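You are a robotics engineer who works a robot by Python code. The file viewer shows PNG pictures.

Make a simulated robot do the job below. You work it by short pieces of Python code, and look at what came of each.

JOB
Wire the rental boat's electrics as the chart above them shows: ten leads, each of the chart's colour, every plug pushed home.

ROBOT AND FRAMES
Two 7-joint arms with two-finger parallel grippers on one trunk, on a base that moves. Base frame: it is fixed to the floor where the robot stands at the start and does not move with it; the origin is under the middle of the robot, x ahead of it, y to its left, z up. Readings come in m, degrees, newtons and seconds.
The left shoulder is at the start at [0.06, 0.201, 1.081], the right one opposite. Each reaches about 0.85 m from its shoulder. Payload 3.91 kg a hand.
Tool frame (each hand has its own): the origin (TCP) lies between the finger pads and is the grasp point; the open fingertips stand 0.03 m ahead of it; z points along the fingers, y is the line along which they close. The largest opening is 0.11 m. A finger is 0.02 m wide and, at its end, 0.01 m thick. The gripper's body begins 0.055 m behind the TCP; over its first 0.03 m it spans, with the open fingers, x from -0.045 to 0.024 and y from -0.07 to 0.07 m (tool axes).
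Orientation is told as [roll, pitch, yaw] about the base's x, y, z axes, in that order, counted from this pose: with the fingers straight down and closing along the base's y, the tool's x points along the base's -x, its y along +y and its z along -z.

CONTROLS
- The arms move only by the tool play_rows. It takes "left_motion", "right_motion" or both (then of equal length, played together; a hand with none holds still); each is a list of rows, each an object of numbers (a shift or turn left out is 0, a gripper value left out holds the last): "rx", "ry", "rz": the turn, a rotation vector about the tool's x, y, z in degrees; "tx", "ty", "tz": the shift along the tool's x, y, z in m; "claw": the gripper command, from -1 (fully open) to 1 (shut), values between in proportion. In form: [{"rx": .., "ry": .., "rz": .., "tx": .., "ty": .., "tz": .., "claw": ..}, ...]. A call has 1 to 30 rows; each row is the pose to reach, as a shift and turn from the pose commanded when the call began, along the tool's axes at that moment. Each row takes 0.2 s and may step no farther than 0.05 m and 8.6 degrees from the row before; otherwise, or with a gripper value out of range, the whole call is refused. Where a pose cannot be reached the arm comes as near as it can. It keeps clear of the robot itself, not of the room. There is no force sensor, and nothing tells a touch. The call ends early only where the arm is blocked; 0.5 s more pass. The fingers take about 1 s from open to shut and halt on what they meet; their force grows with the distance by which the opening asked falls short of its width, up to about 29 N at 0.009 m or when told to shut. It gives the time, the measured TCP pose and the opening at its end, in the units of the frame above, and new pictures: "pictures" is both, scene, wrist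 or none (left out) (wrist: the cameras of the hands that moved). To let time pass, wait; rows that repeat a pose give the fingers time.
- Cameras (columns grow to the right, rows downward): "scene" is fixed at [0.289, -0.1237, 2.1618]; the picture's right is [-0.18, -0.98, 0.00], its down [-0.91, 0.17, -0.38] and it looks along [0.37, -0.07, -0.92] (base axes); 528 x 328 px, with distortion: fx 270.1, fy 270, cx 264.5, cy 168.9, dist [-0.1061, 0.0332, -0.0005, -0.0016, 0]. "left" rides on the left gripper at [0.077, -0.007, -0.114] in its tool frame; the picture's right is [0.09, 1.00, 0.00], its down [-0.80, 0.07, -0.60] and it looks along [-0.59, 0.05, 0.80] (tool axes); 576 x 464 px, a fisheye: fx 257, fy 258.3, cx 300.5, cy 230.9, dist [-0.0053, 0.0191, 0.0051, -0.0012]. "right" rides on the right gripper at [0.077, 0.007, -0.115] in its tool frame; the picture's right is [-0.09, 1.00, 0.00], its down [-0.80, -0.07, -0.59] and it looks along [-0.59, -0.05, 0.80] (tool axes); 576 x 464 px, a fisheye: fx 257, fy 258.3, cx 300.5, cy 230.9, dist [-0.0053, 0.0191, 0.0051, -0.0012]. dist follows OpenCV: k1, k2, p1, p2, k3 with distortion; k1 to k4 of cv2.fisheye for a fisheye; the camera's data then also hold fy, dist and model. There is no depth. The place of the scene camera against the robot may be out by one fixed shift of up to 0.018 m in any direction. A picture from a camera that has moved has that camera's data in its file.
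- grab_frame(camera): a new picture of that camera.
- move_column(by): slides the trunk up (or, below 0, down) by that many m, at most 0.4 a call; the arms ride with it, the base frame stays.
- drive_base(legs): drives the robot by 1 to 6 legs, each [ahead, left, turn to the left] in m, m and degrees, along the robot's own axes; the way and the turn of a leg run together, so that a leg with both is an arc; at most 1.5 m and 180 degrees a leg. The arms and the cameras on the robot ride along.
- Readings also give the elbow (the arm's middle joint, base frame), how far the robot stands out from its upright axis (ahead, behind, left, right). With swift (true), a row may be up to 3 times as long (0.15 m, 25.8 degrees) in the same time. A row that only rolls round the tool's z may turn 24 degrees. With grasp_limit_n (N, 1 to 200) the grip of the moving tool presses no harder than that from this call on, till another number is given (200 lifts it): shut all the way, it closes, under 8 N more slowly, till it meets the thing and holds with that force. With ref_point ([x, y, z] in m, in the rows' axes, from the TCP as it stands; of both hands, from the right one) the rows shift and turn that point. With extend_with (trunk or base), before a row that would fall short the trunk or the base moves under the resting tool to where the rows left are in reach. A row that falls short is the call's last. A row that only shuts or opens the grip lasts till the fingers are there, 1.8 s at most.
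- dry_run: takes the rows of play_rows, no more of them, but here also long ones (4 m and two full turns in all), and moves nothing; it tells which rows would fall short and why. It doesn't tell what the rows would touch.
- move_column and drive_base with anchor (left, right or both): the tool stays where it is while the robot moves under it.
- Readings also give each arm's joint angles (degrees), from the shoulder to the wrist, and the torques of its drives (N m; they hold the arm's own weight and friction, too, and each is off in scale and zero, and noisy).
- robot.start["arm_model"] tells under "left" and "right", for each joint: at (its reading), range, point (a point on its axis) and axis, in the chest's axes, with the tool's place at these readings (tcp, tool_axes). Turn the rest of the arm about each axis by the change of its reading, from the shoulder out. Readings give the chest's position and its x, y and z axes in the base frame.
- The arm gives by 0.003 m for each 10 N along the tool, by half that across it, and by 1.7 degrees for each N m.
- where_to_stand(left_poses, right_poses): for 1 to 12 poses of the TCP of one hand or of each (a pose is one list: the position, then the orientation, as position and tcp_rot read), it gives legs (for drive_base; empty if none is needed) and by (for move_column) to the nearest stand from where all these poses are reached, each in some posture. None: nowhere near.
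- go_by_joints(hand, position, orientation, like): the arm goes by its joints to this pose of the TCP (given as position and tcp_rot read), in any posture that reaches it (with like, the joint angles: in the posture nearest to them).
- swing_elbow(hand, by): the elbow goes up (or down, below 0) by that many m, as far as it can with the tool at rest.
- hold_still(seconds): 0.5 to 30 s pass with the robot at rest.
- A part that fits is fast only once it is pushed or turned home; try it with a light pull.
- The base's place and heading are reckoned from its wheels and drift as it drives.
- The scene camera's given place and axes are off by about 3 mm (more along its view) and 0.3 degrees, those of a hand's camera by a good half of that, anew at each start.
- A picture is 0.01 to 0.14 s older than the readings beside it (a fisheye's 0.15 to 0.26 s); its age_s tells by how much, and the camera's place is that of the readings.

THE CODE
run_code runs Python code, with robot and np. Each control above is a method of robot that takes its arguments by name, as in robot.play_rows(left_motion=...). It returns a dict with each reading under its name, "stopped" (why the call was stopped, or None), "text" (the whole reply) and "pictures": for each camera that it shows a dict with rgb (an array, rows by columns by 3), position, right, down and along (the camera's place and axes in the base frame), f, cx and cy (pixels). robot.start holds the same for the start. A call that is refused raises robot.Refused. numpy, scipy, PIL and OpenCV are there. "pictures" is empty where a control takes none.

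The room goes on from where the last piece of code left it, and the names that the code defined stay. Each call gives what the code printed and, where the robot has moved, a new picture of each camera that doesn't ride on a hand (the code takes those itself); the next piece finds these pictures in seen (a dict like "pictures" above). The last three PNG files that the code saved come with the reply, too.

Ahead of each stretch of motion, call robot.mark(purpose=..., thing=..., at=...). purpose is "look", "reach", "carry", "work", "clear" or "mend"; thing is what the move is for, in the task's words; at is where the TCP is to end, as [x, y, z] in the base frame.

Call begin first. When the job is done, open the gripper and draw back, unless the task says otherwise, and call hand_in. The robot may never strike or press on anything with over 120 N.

Request:
begin()

```text
The code runs in /workdir/runs/start0.
time: 0.0
left_position: [0.3721, 0.0568, 1.1659]
left_tcp_rot: [0.0, 0.0, 0.0]
left_grip_width: 0.1097
left_joint angles: [-33.1, 16.4, 4.7, 93.0, -17.2, 83.5, 41.7]
left_joint torques: [-2.19, -8.7, 1.36, -5.27, 0.02, 0.05, 0.15]
left_elbow: [0.1414, 0.2646, 1.4019]
right_position: [0.3534, -0.273, 1.2102]
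right_tcp_rot: [-0.2, -0.2, -0.1]
right_grip_width: 0.1101
right_joint angles: [10.6, -3.1, 18.7, 93.2, -19.0, 92.4, 7.8]
right_joint torques: [-1.78, -5.38, 1.89, -5.93, 0.0, -0.07, 0.04]
right_elbow: [0.0434, -0.3129, 1.3986]
trunk travel left (down, up): [-0.525, 0.065]
robot x, y, heading: [-0.0052, 0.0019, -0.0]
stands out: [0.426, 0.287, 0.335, 0.379]
chest position: [0.0022, -0.0013, 1.0853]
chest axes: [[1.0, 0.0, -0.0012], [0.0, 1.0, 0.0004], [0.0012, -0.0004, 1.0]]
at 0 s; pictures: scene
```

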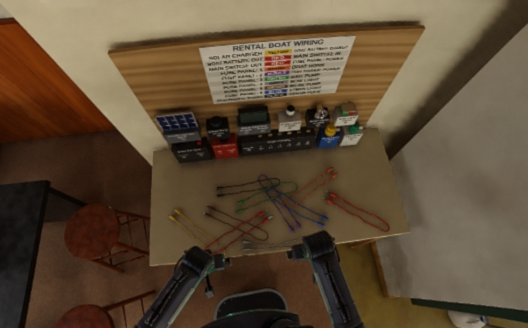

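```python
from PIL import Image
import cv2, json
print(robot.start.keys())
print(robot.start['text'])
print(robot.start['arm_model'])
def save(p,name,s=1):
    im=Image.fromarray(p['rgb'] if isinstance(p,dict) else p)
    if s!=1: im=im.resize((int(im.width*s),int(im.height*s)),Image.LANCZOS)
    im.save(name)
r=robot.grab_frame(camera='scene'); S0=r['pictures']['scene']
print({k:v for k,v in S0.items() if k!='rgb'})
save(S0['rgb'][10:280,90:440],'s.png',4)
L0=robot.grab_frame(camera='left')['pictures']['left']; R0=robot.grab_frame(camera='right')['pictures']['right']
print({k:v for k,v in L0.items() if k!='rgb'})
save(L0,'l.png',2); save(R0,'r.png',2)
```

```text
dict_keys(['stopped', 'text', 'time', 'left_position', 'left_tcp_rot', 'left_grip_width', 'left_joint angles', 'left_joint torques', 'left_elbow', 'right_position', 'right_tcp_rot', 'right_grip_width', 'right_joint angles', 'right_joint torques', 'right_elbow', 'trunk travel left (down, up)', 'robot x, y, heading', 'stands out', 'chest position', 'chest axes', 'pictures', 'arm_model'])
time: 0.0
left_position: [0.3721, 0.0568, 1.1659]
left_tcp_rot: [0.0, 0.0, 0.0]
left_grip_width: 0.1097
left_joint angles: [-33.1, 16.4, 4.7, 93.0, -17.2, 83.5, 41.7]
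left_joint torques: [-2.19, -8.7, 1.36, -5.27, 0.02, 0.05, 0.15]
left_elbow: [0.1414, 0.2646, 1.4019]
right_position: [0.3534, -0.273, 1.2102]
right_tcp_rot: [-0.2, -0.2, -0.1]
right_grip_width: 0.1101
right_joint angles: [10.6, -3.1, 18.7, 93.2, -19.0, 92.4, 7.8]
right_joint torques: [-1.78, -5.38, 1.89, -5.93, 0.0, -0.07, 0.04]
right_elbow: [0.0434, -0.3129, 1.3986]
trunk travel left (down, up): [-0.525, 0.065]
robot x, y, heading: [-0.0052, 0.0019, -0.0]
stands out: [0.426, 0.287, 0.335, 0.379]
chest position: [0.0022, -0.0013, 1.0853]
chest axes: [[1.0, 0.0, -0.0012], [0.0, 1.0, 0.0004], [0.0012, -0.0004, 1.0]]
{'left': {'at': [-33.15, 16.41, 4.67, 93.04, -17.16, 83.54, 41.66], 'range': [[-129.0, 129.0], [-84.0, 118.0], [-147.0, 147.0], [2.0, 152.0], [-164.0, 164.0], [-115.0, 115.0], [-172.0, 172.0]], 'point': [[0.0589, 0.1466, -0.155], [0.0587, 0.2019, -0.0038], [0.0826, 0.2206, 0.093], [0.1383, 0.2642, 0.3188], [0.2124, 0.1982, 0.3077], [0.3699, 0.0581, 0.2841], [0.37, 0.058, 0.2141]], 'axis': [[-0.0011, 0.3433, 0.9392], [0.5471, 0.7864, -0.2868], [-0.2354, -0.1843, -0.9543], [0.6108, 0.7357, -0.2927], [-0.7425, 0.6606, 0.1112], [0.6647, 0.7471, 0.0005], [-0.0014, 0.0006, 1.0]], 'slides': [False, False, False, False, False, False, False], 'tcp': [0.3702, 0.058, 0.0791], 'tool_axes': [[-1.0, 0.0, -0.0014], [0.0, 1.0, -0.0006], [0.0014, -0.0006, -1.0]]}, 'right': {'at': [10.58, -3.14, 18.68, 93.25, -18.98, 92.39, 7.77], 'range': [[-129.0, 129.0], [-84.0, 118.0], [-147.0, 147.0], [2.0, 152.0], [-164.0, 164.0], [-115.0, 115.0], [-172.0, 172.0]], 'point': [[0.0589, -0.1458, -0.1548], [0.0587, -0.2009, -0.0036], [0.0532, -0.2347, 0.0918], [0.0402, -0.3133, 0.3146], [0.139, -0.3, 0.3191], [0.3491, -0.2717, 0.3286], [0.3493, -0.2718, 0.2586]], 'axis': [[0.0011, 0.3425, -0.9395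], [0.1832, 0.9235, 0.3369], [-0.0549, -0.3325, 0.9415], [-0.1408, 0.9361, 0.3224], [0.9901, 0.1334, 0.0448], [-0.1335, 0.9911, -0.0026], [0.0033, -0.0022, -1.0]], 'slides': [False, False, False, False, False, False, False], 'tcp': [0.3497, -0.2721, 0.1236], 'tool_axes': [[-1.0, 0.0017, -0.0034], [0.0017, 1.0, -0.0022], [0.0033, -0.0022, -1.0]]}}
{'position': array([ 0.289 , -0.1237,  2.1618]), 'right': array([-0.1833, -0.9831,  0.    ]), 'down': array([-0.9089,  0.1695, -0.381 ]), 'along': array([ 0.3746, -0.0699, -0.9246]), 'f': 270.1, 'cx': 264.5, 'cy': 168.9, 'fy': 270.0, 'dist': array([-0.1061,  0.0332, -0.0005, -0.0016,  0.    ]), 'model': 'radial', 'age_s': 0.08}
{'position': array([0.2972, 0.0506, 1.2811]), 'right': array([-0.0883,  0.9961, -0.001 ]), 'down': array([0.8019, 0.0717, 0.5931]), 'along': array([ 0.5909,  0.0516, -0.8051]), 'f': 257.0, 'cx': 300.5, 'cy': 230.9, 'fy': 258.3, 'dist': array([-0.0053,  0.0191,  0.0051, -0.0012]), 'model': 'fisheye', 'age_s': 0.184}
at 0 s; pictures: s.png, l.png, r.png
```

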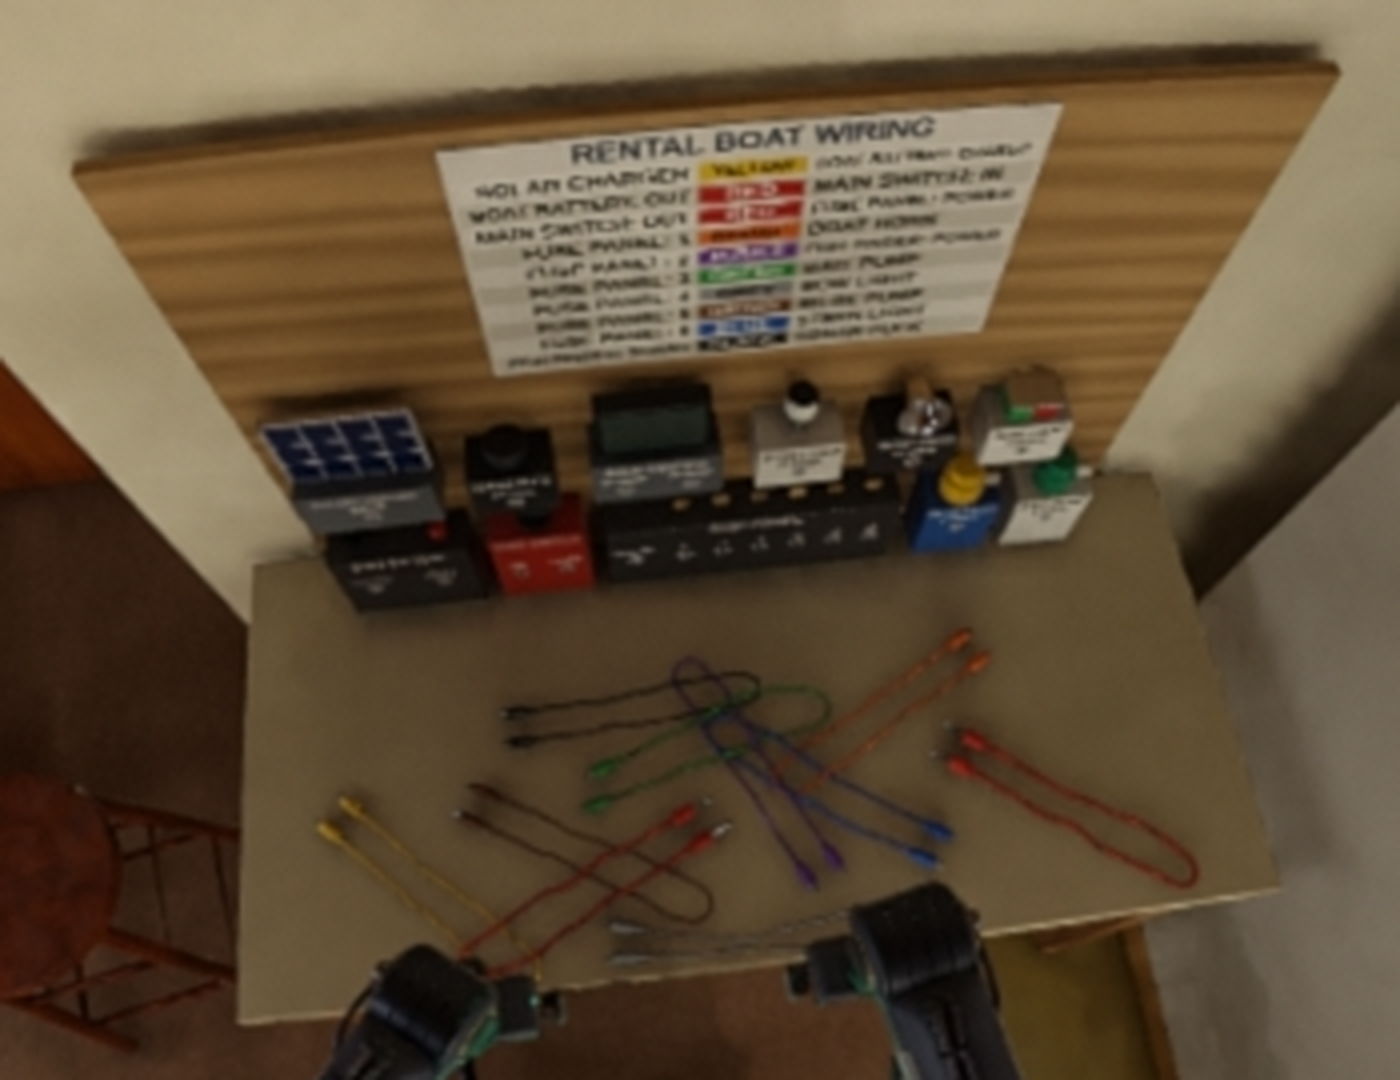

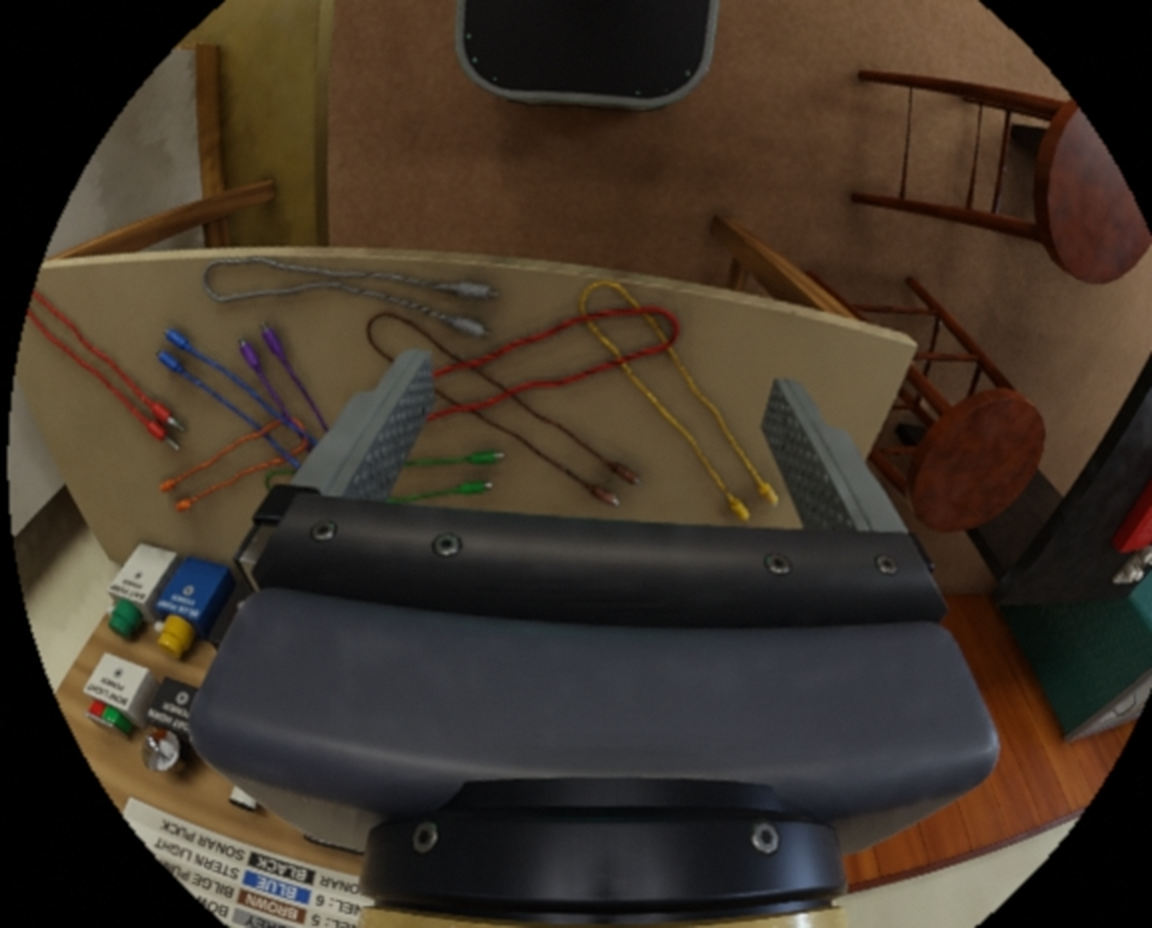

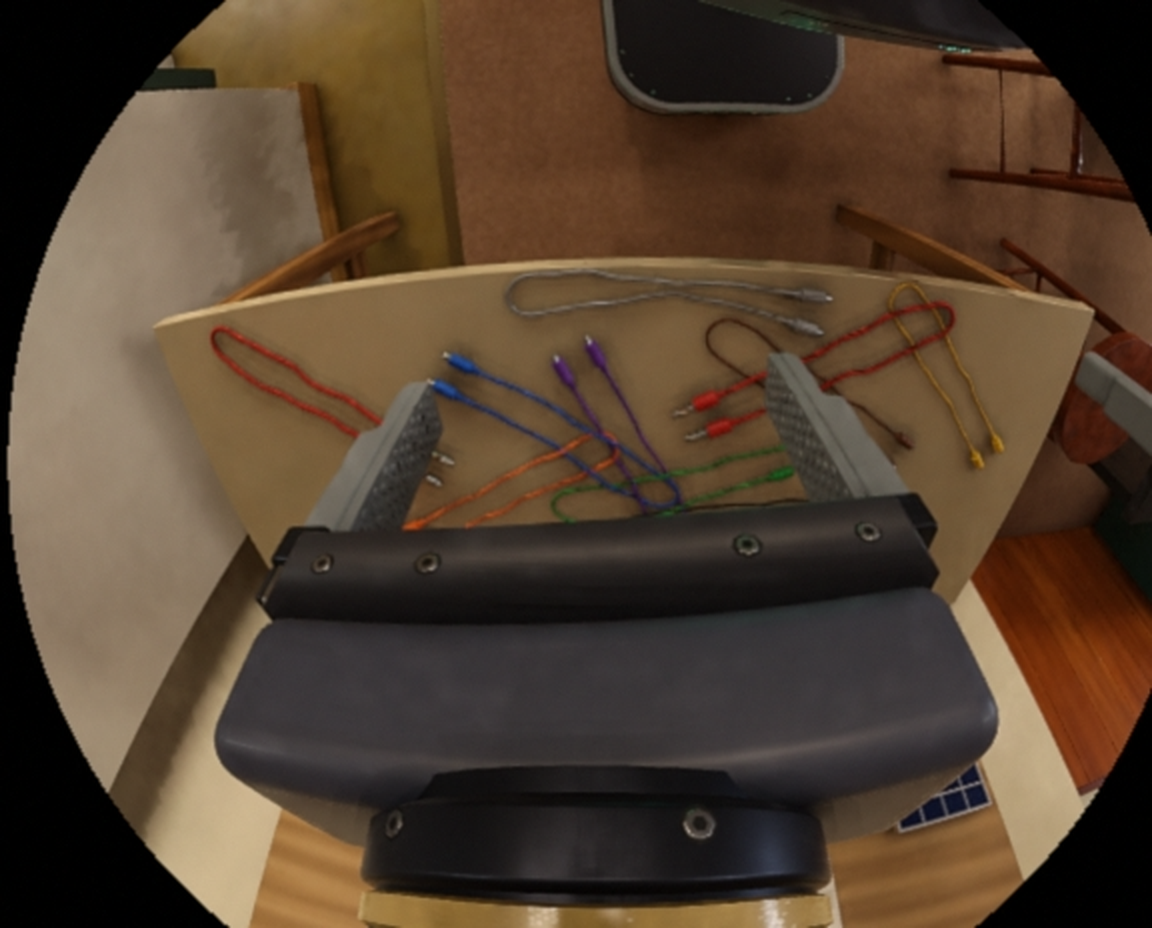

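```python
lib = r'''
import numpy as np, cv2
from PIL import Image, ImageDraw
from scipy.spatial.transform import Rotation as Rot
from scipy.optimize import least_squares
def KM(p): return np.array([[p['f'],0,p['cx']],[0,p.get('fy',p['f']),p['cy']],[0,0,1.]])
def CR(p):
    M=np.array([p['right'],p['down'],p['along']],float).T
    u,s,vt=np.linalg.svd(M); return u@vt
def ray(p,uv):
    uv=np.array(uv,float).reshape(-1,1,2)
    if p['model']=='fisheye':
        xd=(uv[:,0,0]-p['cx'])/p['f']; yd=(uv[:,0,1]-p['cy'])/p['fy']
        td=np.hypot(xd,yd); th=td.copy(); k=p['dist']
        for _ in range(20):
            th=th-(th*(1+k[0]*th**2+k[1]*th**4+k[2]*th**6+k[3]*th**8)-td)/(1+3*k[0]*th**2+5*k[1]*th**4+7*k[2]*th**6+9*k[3]*th**8)
        s=np.sin(th)/np.maximum(td,1e-9); d=np.c_[xd*s,yd*s,np.cos(th)]
    else:
        n=cv2.undistortPoints(uv,KM(p),np.array(p['dist'],float)).reshape(-1,2); d=np.c_[n,np.ones(len(n))]
    d=d@CR(p).T; d/=np.linalg.norm(d,axis=1)[:,None]
    return d[0] if len(d)==1 else d
def proj(p,X):
    X=np.array(X,float); one=X.ndim==1; c=(X.reshape(-1,3)-p['position'])@CR(p)
    if p['model']=='fisheye':
        r=np.hypot(c[:,0],c[:,1]); th=np.arctan2(r,c[:,2]); k=p['dist']
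        td=th*(1+k[0]*th**2+k[1]*th**4+k[2]*th**6+k[3]*th**8); s=td/np.maximum(r,1e-12)
        uv=np.c_[p['cx']+p['f']*c[:,0]*s,p['cy']+p['fy']*c[:,1]*s]
    else:
        x=c[:,0]/c[:,2]; y=c[:,1]/c[:,2]; r2=x*x+y*y; k1,k2,p1,p2,k3=p['dist']
        f=1+k1*r2+k2*r2**2+k3*r2**3
        uv=np.c_[p['cx']+p['f']*(x*f+2*p1*x*y+p2*(r2+2*x*x)),p['cy']+p['fy']*(y*f+p1*(r2+2*y*y)+2*p2*x*y)]
    return uv[0] if one else uv
def tri(obs):
    A=np.zeros((3,3)); b=np.zeros(3)
    for p,uv in obs:
        d=ray(p,uv); M=np.eye(3)-np.outer(d,d); A+=M; b+=M@p['position']
    X=np.linalg.solve(A,b)
    return X,[np.round(proj(p,X)-uv,1) for p,uv in obs]
def onplane(p,uv,P0,n):
    d=ray(p,uv); o=np.array(p['position']); return o+d*((np.array(P0)-o)@n)/(d@n)
def onz(p,uv,z): return onplane(p,uv,[0,0,z],np.array([0,0,1.]))
def ortho(p,O,ex,ey,w,h,res):
    # image: col along ex, row along ey, O = top-left
    W,H=int(round(w/res)),int(round(h/res))
    u,v=np.meshgrid(np.arange(W)*res,np.arange(H)*res)
    X=np.array(O)+u.reshape(-1,1)*np.array(ex)+v.reshape(-1,1)*np.array(ey)
    uv=proj(p,X).astype(np.float32).reshape(H,W,2)
    return cv2.remap(p['rgb'],uv[...,0],uv[...,1],cv2.INTER_CUBIC)
def save(p,name,s=1):
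    im=Image.fromarray(p['rgb'] if isinstance(p,dict) else p)
    if s!=1: im=im.resize((int(im.width*s),int(im.height*s)),Image.LANCZOS)
    im.save(name)
def crop(p,x0,y0,x1,y1,s,name=None,step=10):
    a=p['rgb'] if isinstance(p,dict) else p
    im=Image.fromarray(a[y0:y1,x0:x1]).resize(((x1-x0)*s,(y1-y0)*s),Image.BICUBIC)
    d=ImageDraw.Draw(im)
    for x in range(-(-x0//step)*step,x1,step):
        X=(x-x0+.5)*s; d.line([X,0,X,8],fill='cyan'); d.text((X+2,8),str(x),fill='cyan')
    for y in range(-(-y0//step)*step,y1,step):
        Y=(y-y0+.5)*s; d.line([0,Y,8,Y],fill='cyan'); d.text((10,Y-5),str(y),fill='cyan')
    if name: im.save(name)
    return im
'''
open('lib.py','w').write(lib); exec(lib)
np.set_printoptions(precision=4,suppress=True,linewidth=160)
def avg(cam,n=6):
    ps=[robot.grab_frame(camera=cam)['pictures'][cam] for _ in range(n)]
    p=dict(ps[-1]); p['rgb']=np.mean([q['rgb'] for q in ps],0).round().astype(np.uint8); return p
def h2(u,v): return ((u+.5)/2-.5,(v+.5)/2-.5)
def s4(u,v): return (90+(u+.5)/4-.5,10+(v+.5)/4-.5)
for nm,l,r_,s in [('corner',(915,344),(1092,309),(239,1021)),('blue1',(178,338),(460,362),(920,857)),('blue2',(173,364),(448,391),(938,830)),('grey1',(472,290),(812,296),(625,957)),('yel',(738,508),(977,460),(350,805)),('purple',(272,340),(597,354),(806,875))]:
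    print(nm,tri([(L0,h2(*l)),(R0,h2(*r_))]),tri([(L0,h2(*l)),(R0,h2(*r_)),(S0,s4(*s))]))
print(tri([(R0,h2(156,325)),(S0,s4(1279,888))]))
```

```text
corner (array([0.4507, 0.4136, 0.8094]), [array([-0. ,  0.1]), array([ 0. , -0.1])]) (array([0.448 , 0.4128, 0.8109]), [array([ 0.4, -0.8]), array([ 0.5, -0.8]), array([ 0.2, -1. ])])
blue1 (array([ 0.498 , -0.4427,  0.8204]), [array([-0. ,  0.4]), array([-0. , -0.4])]) (array([ 0.4933, -0.4397,  0.8255]), [array([-0.9, -0.5]), array([ 0.3, -1.5]), array([-0.4, -0.9])])
blue2 (array([ 0.5323, -0.4653,  0.821 ]), [array([-0. ,  0.2]), array([-0. , -0.3])]) (array([ 0.5265, -0.4664,  0.8237]), [array([-1.6, -1.3]), array([-1.3, -1.8]), array([-1.5, -1.5])])
grey1 (array([ 0.4471, -0.0576,  0.825 ]), [array([-0.1,  0.7]), array([-0. , -0.7])]) (array([ 0.4424, -0.059 ,  0.8306]), [array([-1.5, -0.8]), array([ 0.5, -1.9]), array([-0.5, -1.1])])
yel (array([0.687 , 0.2509, 0.826 ]), [array([-0. ,  0.8]), array([-0.1, -0.6])]) (array([0.6861, 0.2521, 0.8261]), [array([0.5, 0.5]), array([ 0.3, -0.9]), array([ 0.4, -0.4])])
purple (array([ 0.5015, -0.2906,  0.8261]), [array([-0. ,  0.7]), array([-0. , -0.7])]) (array([ 0.4982, -0.2917,  0.8283]), [array([-1.3, -0.3]), array([-0.8, -1.7]), array([-0.9, -0.8])])
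(array([ 0.3678, -0.8922,  0.8039]), [array([-1.6, -2.4]), array([-0.9, -1.4])])
at 0 s; pictures: none, as the robot has not moved
```

```python
S0=avg('scene',10); L0=avg('left',5); R0=avg('right',5)
def topview(p,z=0.82,x0=0.33,x1=1.05,y0=-0.95,y1=0.45,res=0.001,name=None,st=0.05):
    a=ortho(p,[x1,y1,z],[0,-1,0],[-1,0,0],y1-y0,x1-x0,res)
    im=Image.fromarray(a); d=ImageDraw.Draw(im)
    for y in np.arange(np.ceil(y0/st)*st,y1,st):
        X=(y1-y)/res; d.line([X,0,X,8],fill='cyan'); d.text((X+2,8),'%.2f'%y,fill='cyan')
    for x in np.arange(np.ceil(x0/st)*st,x1,st):
        Y=(x1-x)/res; d.line([0,Y,8,Y],fill='cyan'); d.text((10,Y-5),'%.2f'%x,fill='cyan')
    if name: im.save(name)
    return im
topview(S0,name='a.png'); 
i1=topview(L0,x1=0.85);i2=topview(R0,x1=0.85)
Image.fromarray(np.vstack([i1,i2])).save('b.png')
crop(S0,145,30,375,170,6,'c.png')
```

```text
at 0 s; pictures: a.png, b.png, c.png
```

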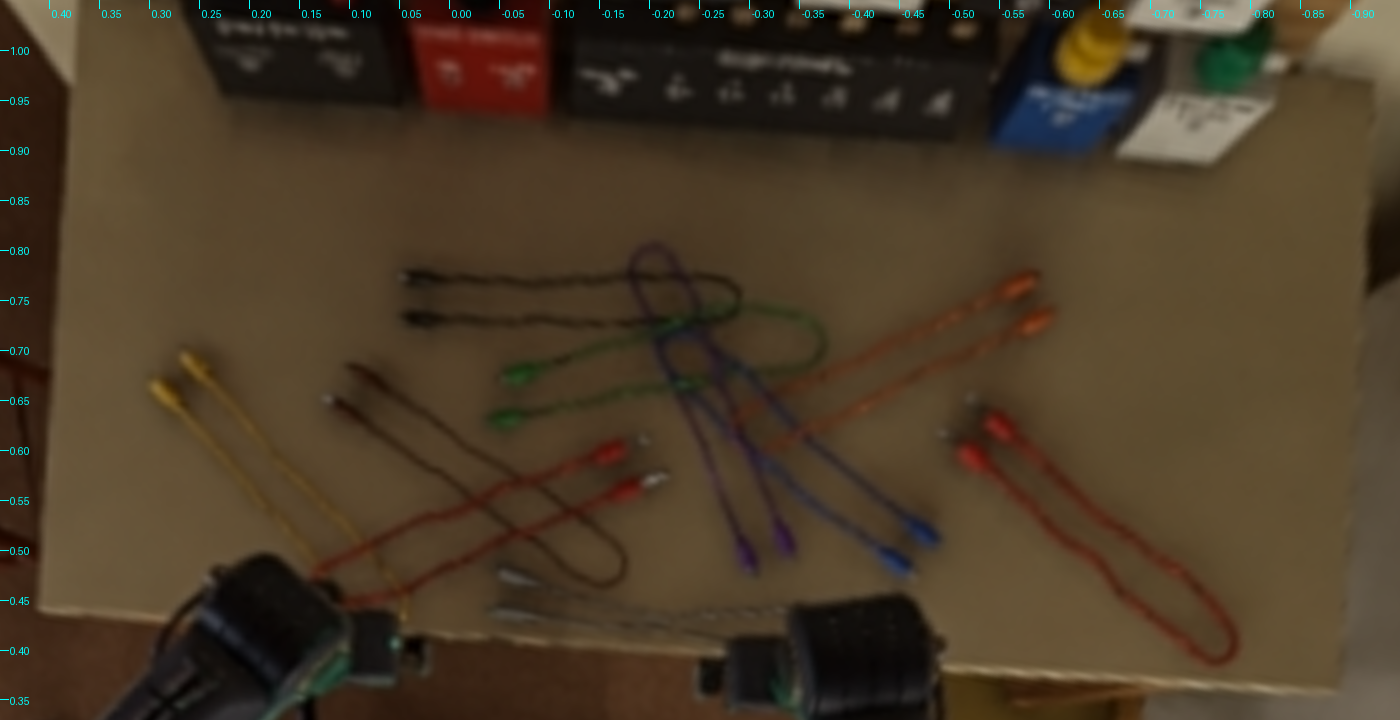

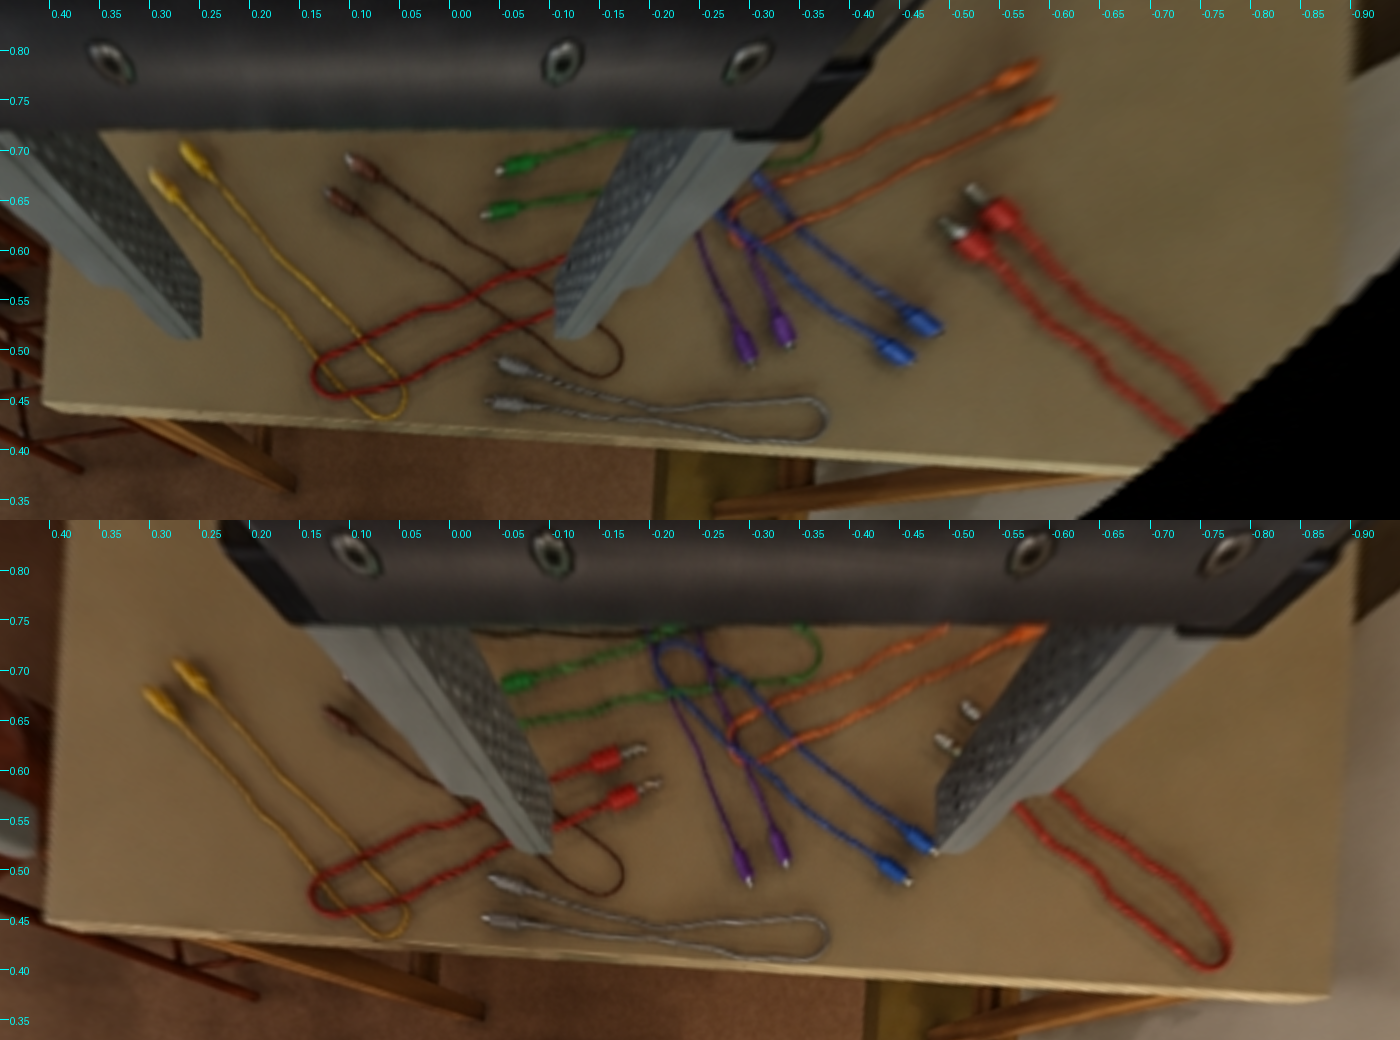

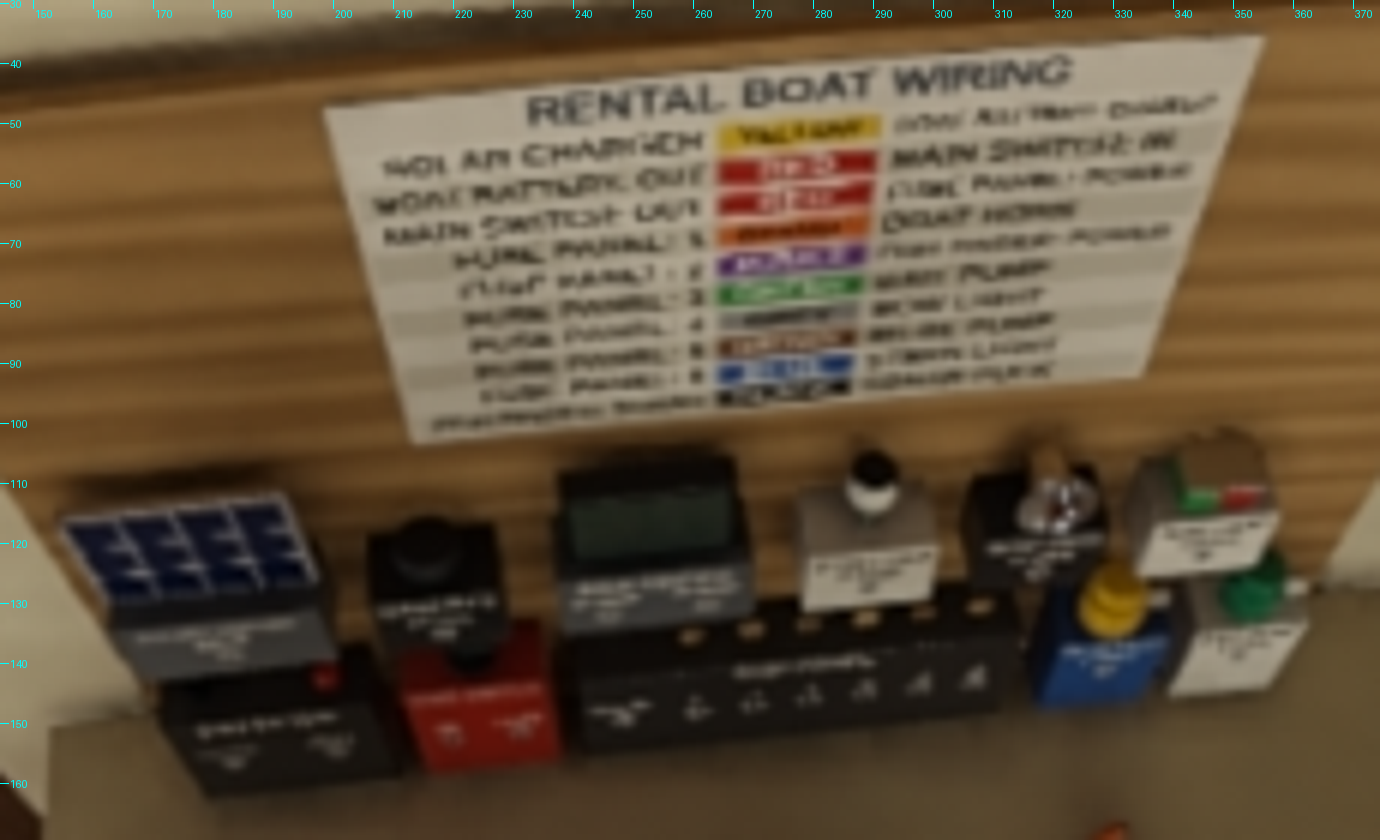

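```python
print('base', tri([(L0,h2(463,38)),(R0,h2(612,50))]), tri([(L0,h2(695,68)),(R0,h2(834,72))]))
print('legs', tri([(L0,h2(718,220)),(R0,h2(842,208))]), tri([(L0,h2(272,188)),(R0,h2(397,218))]))
def s6(u,v): return (145+(u+.5)/6-.5,30+(v+.5)/6-.5)
print('bait',tri([(L0,h2(140,573)),(S0,s6(1237,652))]))
print('bilge',tri([(L0,h2(188,590)),(S0,s6(1102,668))]))
print('bow',tri([(L0,h2(118,673)),(S0,s6(1203,556))]))
print('horn',tri([(L0,h2(181,698)),(S0,s6(1040,573))]))
c=crop(L0,30,255,190,464,6); c.rotate(180).save('a.png')
i1=topview(L0,x0=0.40,x1=0.75,y0=-0.25,y1=0.35,res=0.0005,name='b.png'); i2=topview(R0,x0=0.40,x1=0.75,y0=-0.55,y1=0.0,res=0.0005,name='c.png')
```

```text
base (array([ 0.1068, -0.2311,  0.2183]), [array([ 0. , -0.5]), array([0. , 0.5])]) (array([0.1476, 0.2066, 0.2644]), [array([ 0., -0.]), array([-0.,  0.])])
legs (array([0.4748, 0.3509, 0.0125]), [array([-0. ,  0.2]), array([ 0. , -0.2])]) (array([ 0.4114, -0.8074,  0.0275]), [array([-0. ,  0.3]), array([-0. , -0.3])])
bait (array([ 0.9055, -0.7172,  0.8749]), [array([-0.7, -0.8]), array([-0.5, -0.5])])
bilge (array([ 0.9067, -0.5857,  0.8844]), [array([-0.8, -0.8]), array([-0.5, -0.4])])
bow (array([ 0.9052, -0.6279,  1.0649]), [array([-1.4, -1.3]), array([-1. , -0.7])])
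horn (array([ 0.9116, -0.4929,  1.0661]), [array([-1.5, -1.2]), array([-1. , -0.6])])
at 0 s; pictures: a.png, b.png, c.png
```

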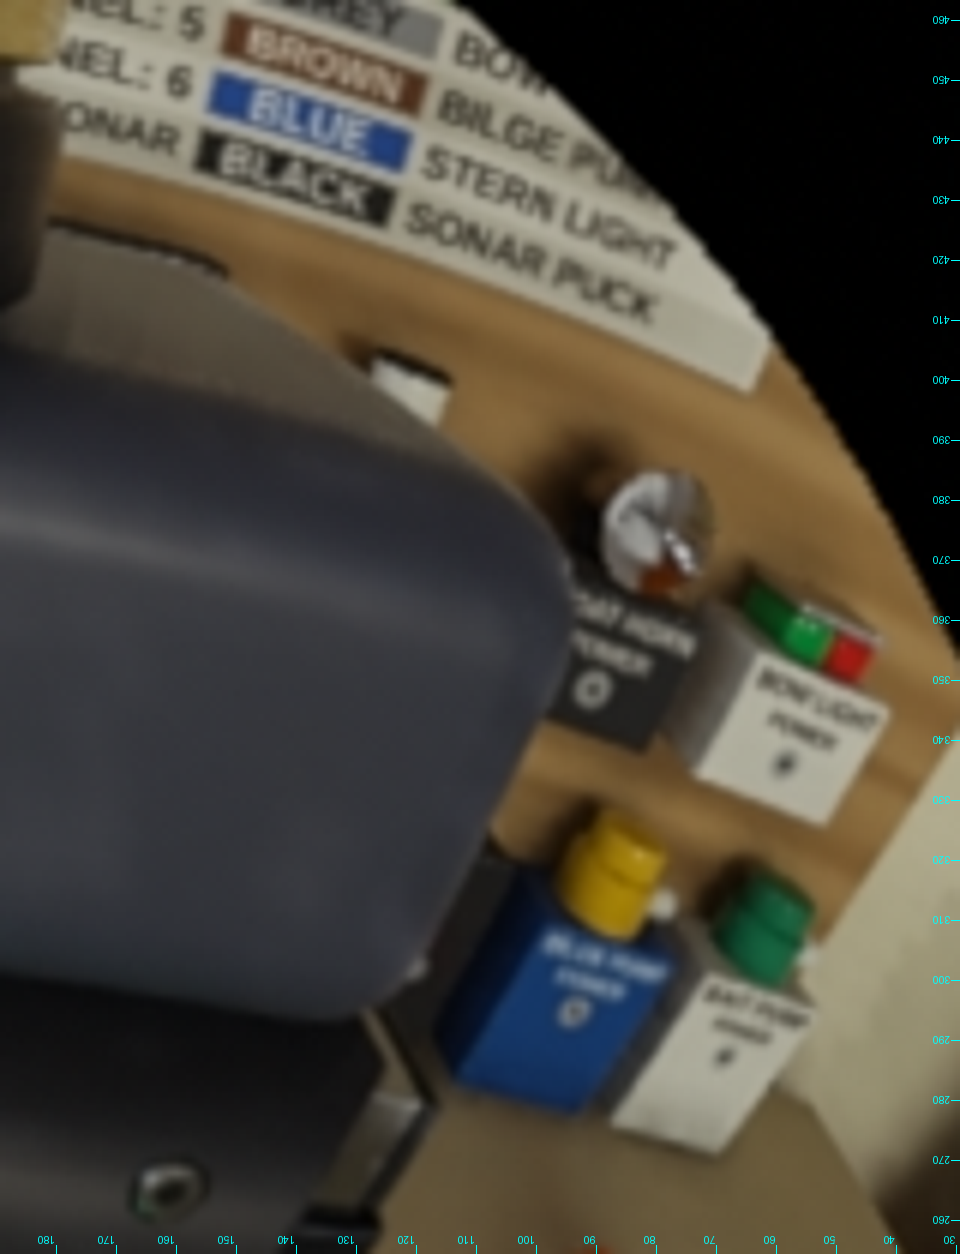

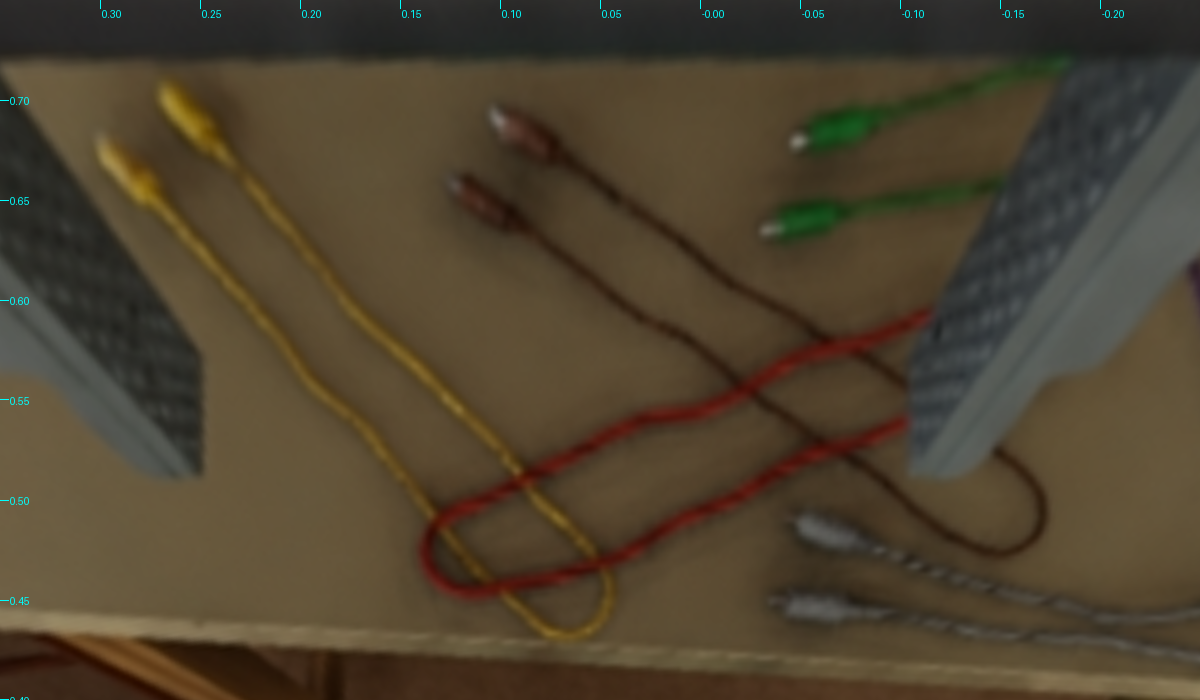

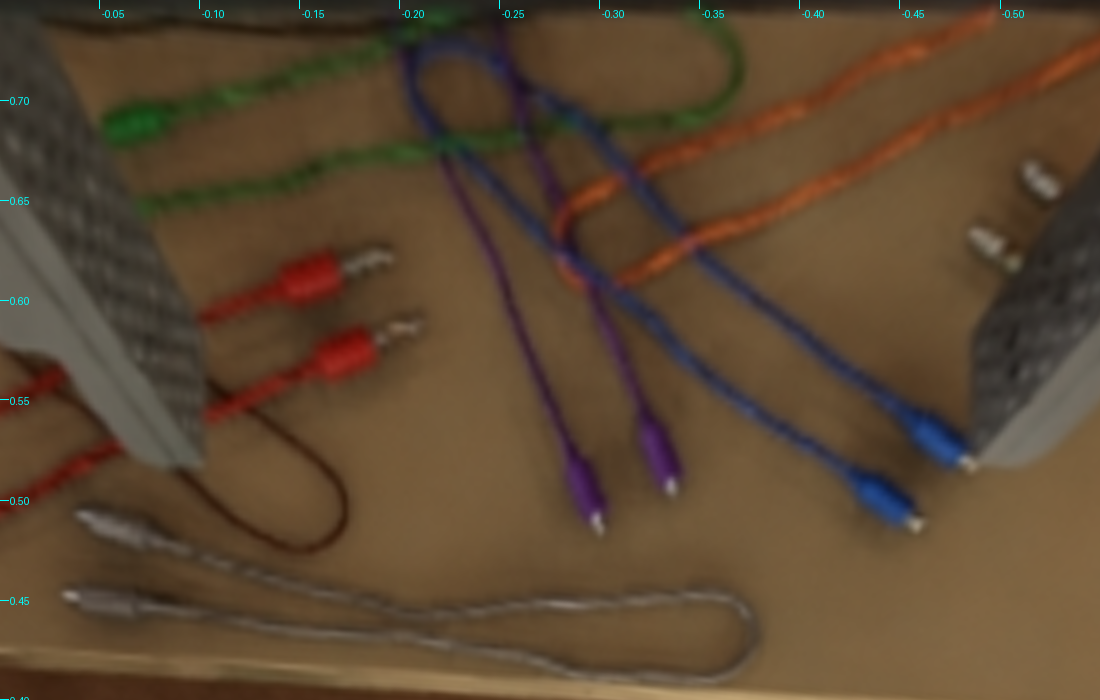

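```python
lib2=r'''
AM=robot.start['arm_model']
R00=np.diag([-1.,1,-1])
def RR(rpy): return Rot.from_euler('xyz',rpy,degrees=True).as_matrix()@R00
def RPY(R): return Rot.from_matrix(R@R00).as_euler('xyz',degrees=True)
def rod(a,t):
    K=np.array([[0,-a[2],a[1]],[a[2],0,-a[0]],[-a[1],a[0],0]]); return np.eye(3)+np.sin(t)*K+(1-np.cos(t))*K@K
_AM={h:dict(ax=[np.array(a)/np.linalg.norm(a) for a in AM[h]['axis']],pt=[np.array(p) for p in AM[h]['point']],at=np.array(AM[h]['at']),rg=np.array(AM[h]['range']),tcp=np.array(AM[h]['tcp']),T=np.array(AM[h]['tool_axes']).T) for h in AM}
def fk(h,q,full=False):
    m=_AM[h]; R=np.eye(3); t=np.zeros(3); P=[];A=[]
    for i in range(7):
        P.append(R@m['pt'][i]+t); A.append(R@m['ax'][i])
        Ri=rod(m['ax'][i],np.radians(q[i]-m['at'][i])); t=t+R@(m['pt'][i]-Ri@m['pt'][i]); R=R@Ri
    if full: return R@m['tcp']+t,R@m['T'],np.array(P),np.array(A)
    return R@m['tcp']+t,R@m['T']
def ik(h,p,R,q0,it=60,w=0.0):
    m=_AM[h]; q=np.array(q0,float); lo,hi=m['rg'].T; mid=(lo+hi)/2; half=(hi-lo)/2
    for k in range(it):
        x,Rx,P,A=fk(h,q,True)
        e=np.r_[p-x,0.25*Rot.from_matrix(R@Rx.T).as_rotvec()]
        J=np.vstack([np.cross(A,x-P).T,0.25*A.T])
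        Jp=J.T@np.linalg.inv(J@J.T+1e-4*np.eye(6)); dq=Jp@e
        u=(q-mid)/half
        if k<it-8: dq+=(np.eye(7)-Jp@J)@(-0.5*u**5)
        s=np.abs(dq).max()
        if s>0.3: dq*=0.3/s
        q=np.clip(q+np.degrees(dq),lo,hi)
    x,Rx=fk(h,q); err=np.linalg.norm(np.r_[p-x,0.25*Rot.from_matrix(R@Rx.T).as_rotvec()])
    return q,err,np.min(np.minimum(q-lo,hi-q))
'''
open('lib2.py','w').write(lib2); exec(lib2)
TH=33
plugs={'yel':(0.68,0.27,38),'brown':(0.665,0.10,55),'black':(0.755,0.03,90),'green':(0.665,-0.06,102),'grey':(0.465,-0.06,78),'red1':(0.59,-0.165,-72),'purple':(0.51,-0.31,-163),'blue':(0.515,-0.455,-130),'orange':(0.755,-0.575,-65),'red2':(0.62,-0.535,42)}
def px(y): return 0.925+0.063*(y+0.3)
socks={'batL':(0.19,.88),'batR':(.1,.88),'swIN':(0,.88),'swOUT':(-.06,.88),'fP':(-.155,.88),'f1':(-.22,.88),'f3':(-.32,.88),'f6':(-.47,.88),'bilge':(-.586,.88),'bait':(-.717,.88),'solar':(.14,1.065),'puck':(-.03,1.065),'find':(-.2,1.065),'stern':(-.36,1.065),'horn':(-.49,1.065),'bow':(-.63,1.065)}
def test(bx,by,dz,hd=-3.6):
    Rb=Rot.from_euler('z',hd,degrees=True).as_matrix(); c=np.array([bx,by,1.085+dz])
    items=[(k,np.array([v[0],v[1],0.823]),v[2]) for k,v in plugs.items()]+[(k,np.array([px(v[0])-0.017,v[0],v[1]]),-3.6) for k,v in socks.items()]
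    for k,p,yaw in items:
        s='%-7s'%k
        for h in ['left','right']:
            q=_AM[h]['at'].copy(); R=RR([0,-TH,yaw]); tp=Rb.T@(p-R@[0,0,0.024]-c)
            for f in [0.33,0.66,1]:
                Rf=RR([0,-TH*f,yaw*f]); q,e,mg=ik(h,_AM[h]['tcp']*(1-f)+tp*f,Rb.T@Rf,q,it=25 if f<1 else 50)
            s+=' | %s e=%.3f m=%3.0f %s el%s'%(h[0],e,mg,q.round().astype(int),(Rb@fk(h,q,True)[2][3]+c).round(2))
        print(s)
test(0.19,-0.27,0.03)
```

```text
yel     | l e=0.000 m= 54 [ 23  47 -31  98 -39 -10  42] el[0.5  0.08 1.29] | r e=0.381 m=  0 [-80 118  36   2 -40  74  -3] el[ 0.31 -0.15  1.06]
brown   | l e=0.000 m= 38 [-24  67 -57 114 -22  -9  80] el[ 0.54 -0.16  1.28] | r e=0.000 m= 23 [-47  95  15  45 -45  28  20] el[ 0.48 -0.25  1.17]
black   | l e=0.000 m= 41 [-25  77 -53  79  -3  41 100] el[ 0.55 -0.19  1.23] | r e=0.005 m=  0 [-35 110  34   2 -21  63 -63] el[ 0.51 -0.28  1.06]
green   | l e=0.000 m= 35 [-43  83 -58  92  16  46 107] el[ 0.49 -0.29  1.23] | r e=0.000 m= 33 [-16  85  30  65 -26  39 -63] el[ 0.56 -0.42  1.17]
grey    | l e=0.000 m= 13 [-66  79 -44 139  30   5  90] el[ 0.38 -0.34  1.28] | r e=0.000 m= 36 [ -19   82   38  111 -125   34   67] el[ 0.56 -0.41  1.19]
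red1    | l e=0.000 m= 28 [ 33  49  22 124 -54   3 -37] el[0.49 0.12 1.27] | r e=0.000 m= 26 [-75  92 -38  68   5  64 123] el[ 0.34 -0.17  1.21]
purple  | l e=0.000 m= 44 [   9   74   38   97  -42   59 -103] el[ 0.59 -0.01  1.18] | r e=0.000 m= 20 [-65  92 -60  92  52  80 152] el[ 0.4  -0.19  1.21]
blue    | l e=0.000 m= 41 [ -8  77  33  92 -34  35 -71] el[ 0.59 -0.11  1.2 ] | r e=0.000 m= 32 [-60  86 -59 107  35  55 119] el[ 0.42 -0.22  1.23]
orange  | l e=0.000 m= 28 [-27  90  16  47 -30  29 -15] el[ 0.55 -0.23  1.17] | r e=0.000 m= 48 [-25  70 -38  86 -38  27 104] el[ 0.53 -0.41  1.27]
red2    | l e=0.000 m= 18 [-65 100 -22  38 -19  72 114] el[ 0.38 -0.38  1.16] | r e=0.000 m= 35 [ 46  46  23 117 -24   2 -58] el[ 0.39 -0.73  1.27]
batL    | l e=0.000 m= 35 [ 31  66   7  37  -8  39 -32] el[0.54 0.11 1.18] | r e=0.538 m=  0 [ -43  118   -7    2  -67   47 -172] el[ 0.47 -0.24  1.03]
batR    | l e=0.000 m= 53 [ 24  60   6  55 -17  28 -17] el[0.54 0.08 1.23] | r e=0.783 m=  0 [-48 118  -5   2 -64 115 -89] el[ 0.45 -0.22  1.04]
swIN    | l e=0.000 m= 59 [ 13  59   0  65 -26  21   3] el[0.55 0.03 1.25] | r e=0.375 m=  0 [-49 118  16   2 -45  87  17] el[ 0.45 -0.22  1.04]
swOUT   | l e=0.000 m= 58 [  5  60  -4  68 -31  19  15] el[ 0.56 -0.01  1.26] | r e=0.277 m=  0 [-41 118  15   2 -46  74  30] el[ 0.48 -0.25  1.03]
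fP      | l e=0.000 m= 55 [ -8  63  -9  68 -36  20  31] el[ 0.56 -0.08  1.27] | r e=0.000 m=  9 [-31  99   7  11 -48  56  45] el[ 0.53 -0.31  1.12]
f1      | l e=0.000 m= 51 [-15  67 -11  65 -38  23  40] el[ 0.56 -0.12  1.26] | r e=0.000 m= 34 [-25  84   4  39 -52  44  53] el[ 0.55 -0.37  1.19]
f3      | l e=0.000 m= 43 [-23  75 -10  56 -39  30  48] el[ 0.55 -0.18  1.24] | r e=0.000 m= 45 [-17  73   1  57 -55  33  54] el[ 0.55 -0.44  1.24]
f6      | l e=0.000 m= 13 [-32  97  -5  15 -35  53  45] el[ 0.53 -0.27  1.13] | r e=0.000 m= 55 [ -3  63   0  68 -52  24  41] el[ 0.53 -0.53  1.26]
bilge   | l e=0.317 m=  0 [-37 118  -4   2 -31  85  31] el[ 0.48 -0.31  1.02] | r e=0.000 m= 59 [ 11  59   4  67 -43  22  20] el[ 0.51 -0.6   1.26]
bait    | l e=0.567 m=  0 [-35 118  -7   2 -30 115  -7] el[ 0.49 -0.3   1.02] | r e=0.000 m= 54 [ 26  60  11  56 -27  28 -10] el[ 0.49 -0.67  1.23]
solar   | l e=0.000 m= 38 [ 18  49  -3  40  -4  53 -24] el[0.51 0.06 1.29] | r e=0.514 m=  0 [ -50  107  -11    2  -71   50 -172] el[ 0.46 -0.22  1.11]
puck    | l e=0.000 m= 59 [  1  44  -4  61 -18  42   1] el[ 0.5  -0.    1.34] | r e=0.411 m=  0 [-47 112  10   2 -45  99  17] el[ 0.47 -0.23  1.07]
find    | l e=0.000 m= 59 [-17  50  -7  61 -28  43  24] el[ 0.51 -0.09  1.34] | r e=0.000 m= 20 [-32  77   6  22 -43  66  39] el[ 0.52 -0.35  1.24]
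stern   | l e=0.000 m= 40 [-31  65  -8  42 -29  54  36] el[ 0.52 -0.19  1.3 ] | r e=0.000 m= 53 [-16  56   9  55 -46  51  38] el[ 0.5  -0.48  1.32]
horn    | l e=0.148 m=  0 [-36  96  -6   2 -28  83  31] el[ 0.52 -0.29  1.14] | r e=0.000 m= 61 [ -3  47  10  63 -42  45  25] el[ 0.48 -0.56  1.33]
bow     | l e=0.528 m=  0 [-40 117 -11   2 -29 115  17] el[ 0.48 -0.32  1.03] | r e=0.000 m= 57 [ 11  44  10  59 -30  45   3] el[ 0.46 -0.61  1.32]
at 0 s; pictures: none, as the robot has not moved
```

```python
test(0.20,-0.24,0.0,0)
nP=np.array([np.cos(np.radians(-3.6)),np.sin(np.radians(-3.6)),0])
for uv in [(323,108),(1265,35),(1145,375),(412,445)]:
    print(onplane(S0,s6(*uv),[1.0,-0.3,0],nP))
for nm,uv in dict(batL=(237,762),batR=(343,748),swI=(452,740),swO=(527,733),fP=(627,718),f1=(697,710),f2=(752,705),f3=(808,700),f4=(864,694),f5=(920,688),f6=(973,683),bilge=(1102,668),bait=(1237,652),solar=(232,655),puck=(443,632),fiL=(597,614),fiR=(707,608),stern=(872,588),horn=(1040,573),bow=(1203,556)).items():
    print(nm,onplane(S0,s6(*uv),[0.925,-0.3,0],nP))
crop(S0,150,230,380,328,6,'a.png')
```

```text
yel     | l e=0.000 m= 48 [  8  46 -40 104 -43 -10  52] el[0.5  0.07 1.29] | r e=0.277 m=  0 [-71 118  32   2 -43  69   8] el[ 0.35 -0.12  1.03]
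brown   | l e=0.000 m= 36 [-34  65 -57 116 -25  -3  85] el[ 0.51 -0.15  1.28] | r e=0.000 m= 34 [-42  84  14  62 -56  25  33] el[ 0.51 -0.24  1.19]
black   | l e=0.000 m= 42 [-33  76 -53  78  -2  46 101] el[ 0.53 -0.18  1.22] | r e=0.000 m= 28 [-22  90  27  41 -21  46 -55] el[ 0.57 -0.32  1.13]
green   | l e=0.000 m= 36 [-51  82 -59  90  16  53 109] el[ 0.47 -0.27  1.22] | r e=0.000 m= 42 [ -7  76  33  77 -33  37 -57] el[ 0.58 -0.43  1.17]
grey    | l e=0.000 m= 15 [-80  76 -48 137  25  17  97] el[ 0.32 -0.31  1.27] | r e=0.000 m= 31 [ -11   77   43  121 -125   40   68] el[ 0.58 -0.41  1.17]
red1    | l e=0.000 m= 27 [ 20  47  20 125 -46   2 -36] el[0.49 0.12 1.27] | r e=0.000 m= 32 [-77  86 -43  81   9  60 118] el[ 0.33 -0.14  1.22]
purple  | l e=0.000 m= 44 [   0   74   39   94  -37   62 -102] el[ 0.58 -0.01  1.17] | r e=0.000 m= 26 [-64  87 -64 101  50  79 146] el[ 0.41 -0.16  1.2 ]
blue    | l e=0.000 m= 41 [-16  77  34  88 -29  38 -71] el[ 0.57 -0.1   1.19] | r e=0.000 m= 37 [-58  81 -64 115  34  52 113] el[ 0.44 -0.19  1.23]
orange  | l e=0.000 m= 25 [-35  93  16  37 -25  36 -17] el[ 0.53 -0.23  1.13] | r e=0.000 m= 57 [-20  61 -39  93 -44  25 105] el[ 0.54 -0.4   1.27]
red2    | l e=0.000 m= 12 [-66 106 -18  17 -21  86 111] el[ 0.39 -0.35  1.09] | r e=0.000 m= 33 [ 59  38  30 119  -6   9 -78] el[ 0.37 -0.7   1.27]
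batL    | l e=0.000 m= 42 [ 24  62   6  44 -11  38 -26] el[0.53 0.13 1.19] | r e=0.493 m=  0 [ -47  116  -23    3  -80   65 -172] el[ 0.46 -0.18  1.02]
batR    | l e=0.000 m= 56 [ 16  58   3  58 -19  29 -11] el[0.54 0.1  1.22] | r e=0.514 m=  0 [-51 118  11   2 -47 109  -1] el[ 0.45 -0.17  1.01]
swIN    | l e=0.000 m= 60 [  4  58  -2  66 -28  24   8] el[0.54 0.04 1.24] | r e=0.283 m=  0 [-40 116  13   2 -46  77  33] el[ 0.49 -0.21  1.01]
swOUT   | l e=0.000 m= 59 [ -4  59  -5  68 -32  23  19] el[0.55 0.   1.25] | r e=0.134 m=  0 [-35 109  12   2 -48  68  38] el[ 0.52 -0.23  1.04]
fP      | l e=0.000 m= 54 [-15  64  -8  66 -36  25  33] el[ 0.55 -0.06  1.25] | r e=0.000 m= 37 [-26  81   3  41 -52  47  56] el[ 0.56 -0.32  1.18]
f1      | l e=0.000 m= 50 [-21  68  -9  62 -37  28  40] el[ 0.55 -0.1   1.24] | r e=0.000 m= 45 [-21  73   2  55 -55  40  58] el[ 0.56 -0.37  1.22]
f3      | l e=0.000 m= 41 [-29  77  -8  49 -38  37  46] el[ 0.55 -0.16  1.21] | r e=0.000 m= 55 [-13  63   0  68 -56  31  56] el[ 0.55 -0.43  1.25]
f6      | l e=0.144 m=  0 [-37 110  -2   2 -32  69  36] el[ 0.51 -0.26  1.04] | r e=0.000 m= 64 [  3  54   0  75 -51  22  38] el[ 0.53 -0.52  1.26]
bilge   | l e=0.409 m=  0 [-43 118  -5   2 -31 101  23] el[ 0.48 -0.28  1.  ] | r e=0.000 m= 66 [ 18  52   5  72 -38  22  13] el[ 0.51 -0.59  1.25]
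bait    | l e=0.608 m=  0 [-40 118  -5   2 -30 115 -19] el[ 0.49 -0.27  1.  ] | r e=0.000 m= 57 [ 32  54  11  59 -20  30 -17] el[ 0.49 -0.65  1.22]
solar   | l e=0.000 m= 39 [ 11  48  -3  41  -7  55 -19] el[0.51 0.08 1.28] | r e=0.750 m=  0 [-42 118  -1   2 -48 115 -61] el[ 0.48 -0.2   1.  ]
puck    | l e=0.000 m= 56 [ -7  45  -4  58 -20  46   5] el[0.5  0.02 1.32] | r e=0.304 m=  0 [-42 103   9   2 -44  94  23] el[ 0.5  -0.21  1.08]
find    | l e=0.000 m= 52 [-24  53  -7  54 -27  50  25] el[ 0.51 -0.07  1.31] | r e=0.000 m= 37 [-27  64   5  39 -43  62  42] el[ 0.53 -0.36  1.27]
stern   | l e=0.000 m= 24 [-36  72  -8  26 -27  64  33] el[ 0.52 -0.18  1.24] | r e=0.000 m= 60 [-11  47   9  62 -45  51  36] el[ 0.5  -0.48  1.32]
horn    | l e=0.296 m=  0 [-41 103  -7   2 -27  97  26] el[ 0.51 -0.27  1.09] | r e=0.000 m= 65 [  3  39  10  67 -38  46  20] el[ 0.47 -0.54  1.32]
bow     | l e=0.571 m=  0 [-44 118 -10   2 -30 115   9] el[ 0.48 -0.29  1.  ] | r e=0.000 m= 58 [ 17  38   9  60 -24  47  -3] el[ 0.46 -0.59  1.31]
[ 1.0165 -0.0385  1.5127]
[ 0.9829 -0.5713  1.5103]
[ 0.9828 -0.5735  1.2015]
[ 1.0167 -0.0349  1.2024]
batL [0.9554 0.1837 0.8794]
batR [0.9495 0.089  0.8833]
swI [ 0.9435 -0.0057  0.8752]
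swO [ 0.9394 -0.0718  0.8726]
fP [ 0.9337 -0.161   0.8803]
f1 [ 0.9298 -0.223   0.881 ]
f2 [ 0.9268 -0.272   0.8791]
f3 [ 0.9236 -0.3221  0.877 ]
f4 [ 0.9204 -0.3725  0.8769]
f5 [ 0.9172 -0.4232  0.8769]
f6 [ 0.9142 -0.4717  0.8756]
bilge [ 0.9068 -0.5901  0.8783]
bait [ 0.8988 -0.7159  0.882 ]
solar [0.9525 0.1372 1.0636]
puck [ 0.9422 -0.0271  1.0626]
fiL [ 0.9346 -0.1472  1.0645]
fiR [ 0.9292 -0.2332  1.0558]
stern [ 0.921  -0.3638  1.0601]
horn [ 0.9124 -0.4998  1.057 ]
bow [ 0.904  -0.6342  1.0586]
at 0 s; pictures: a.png
```

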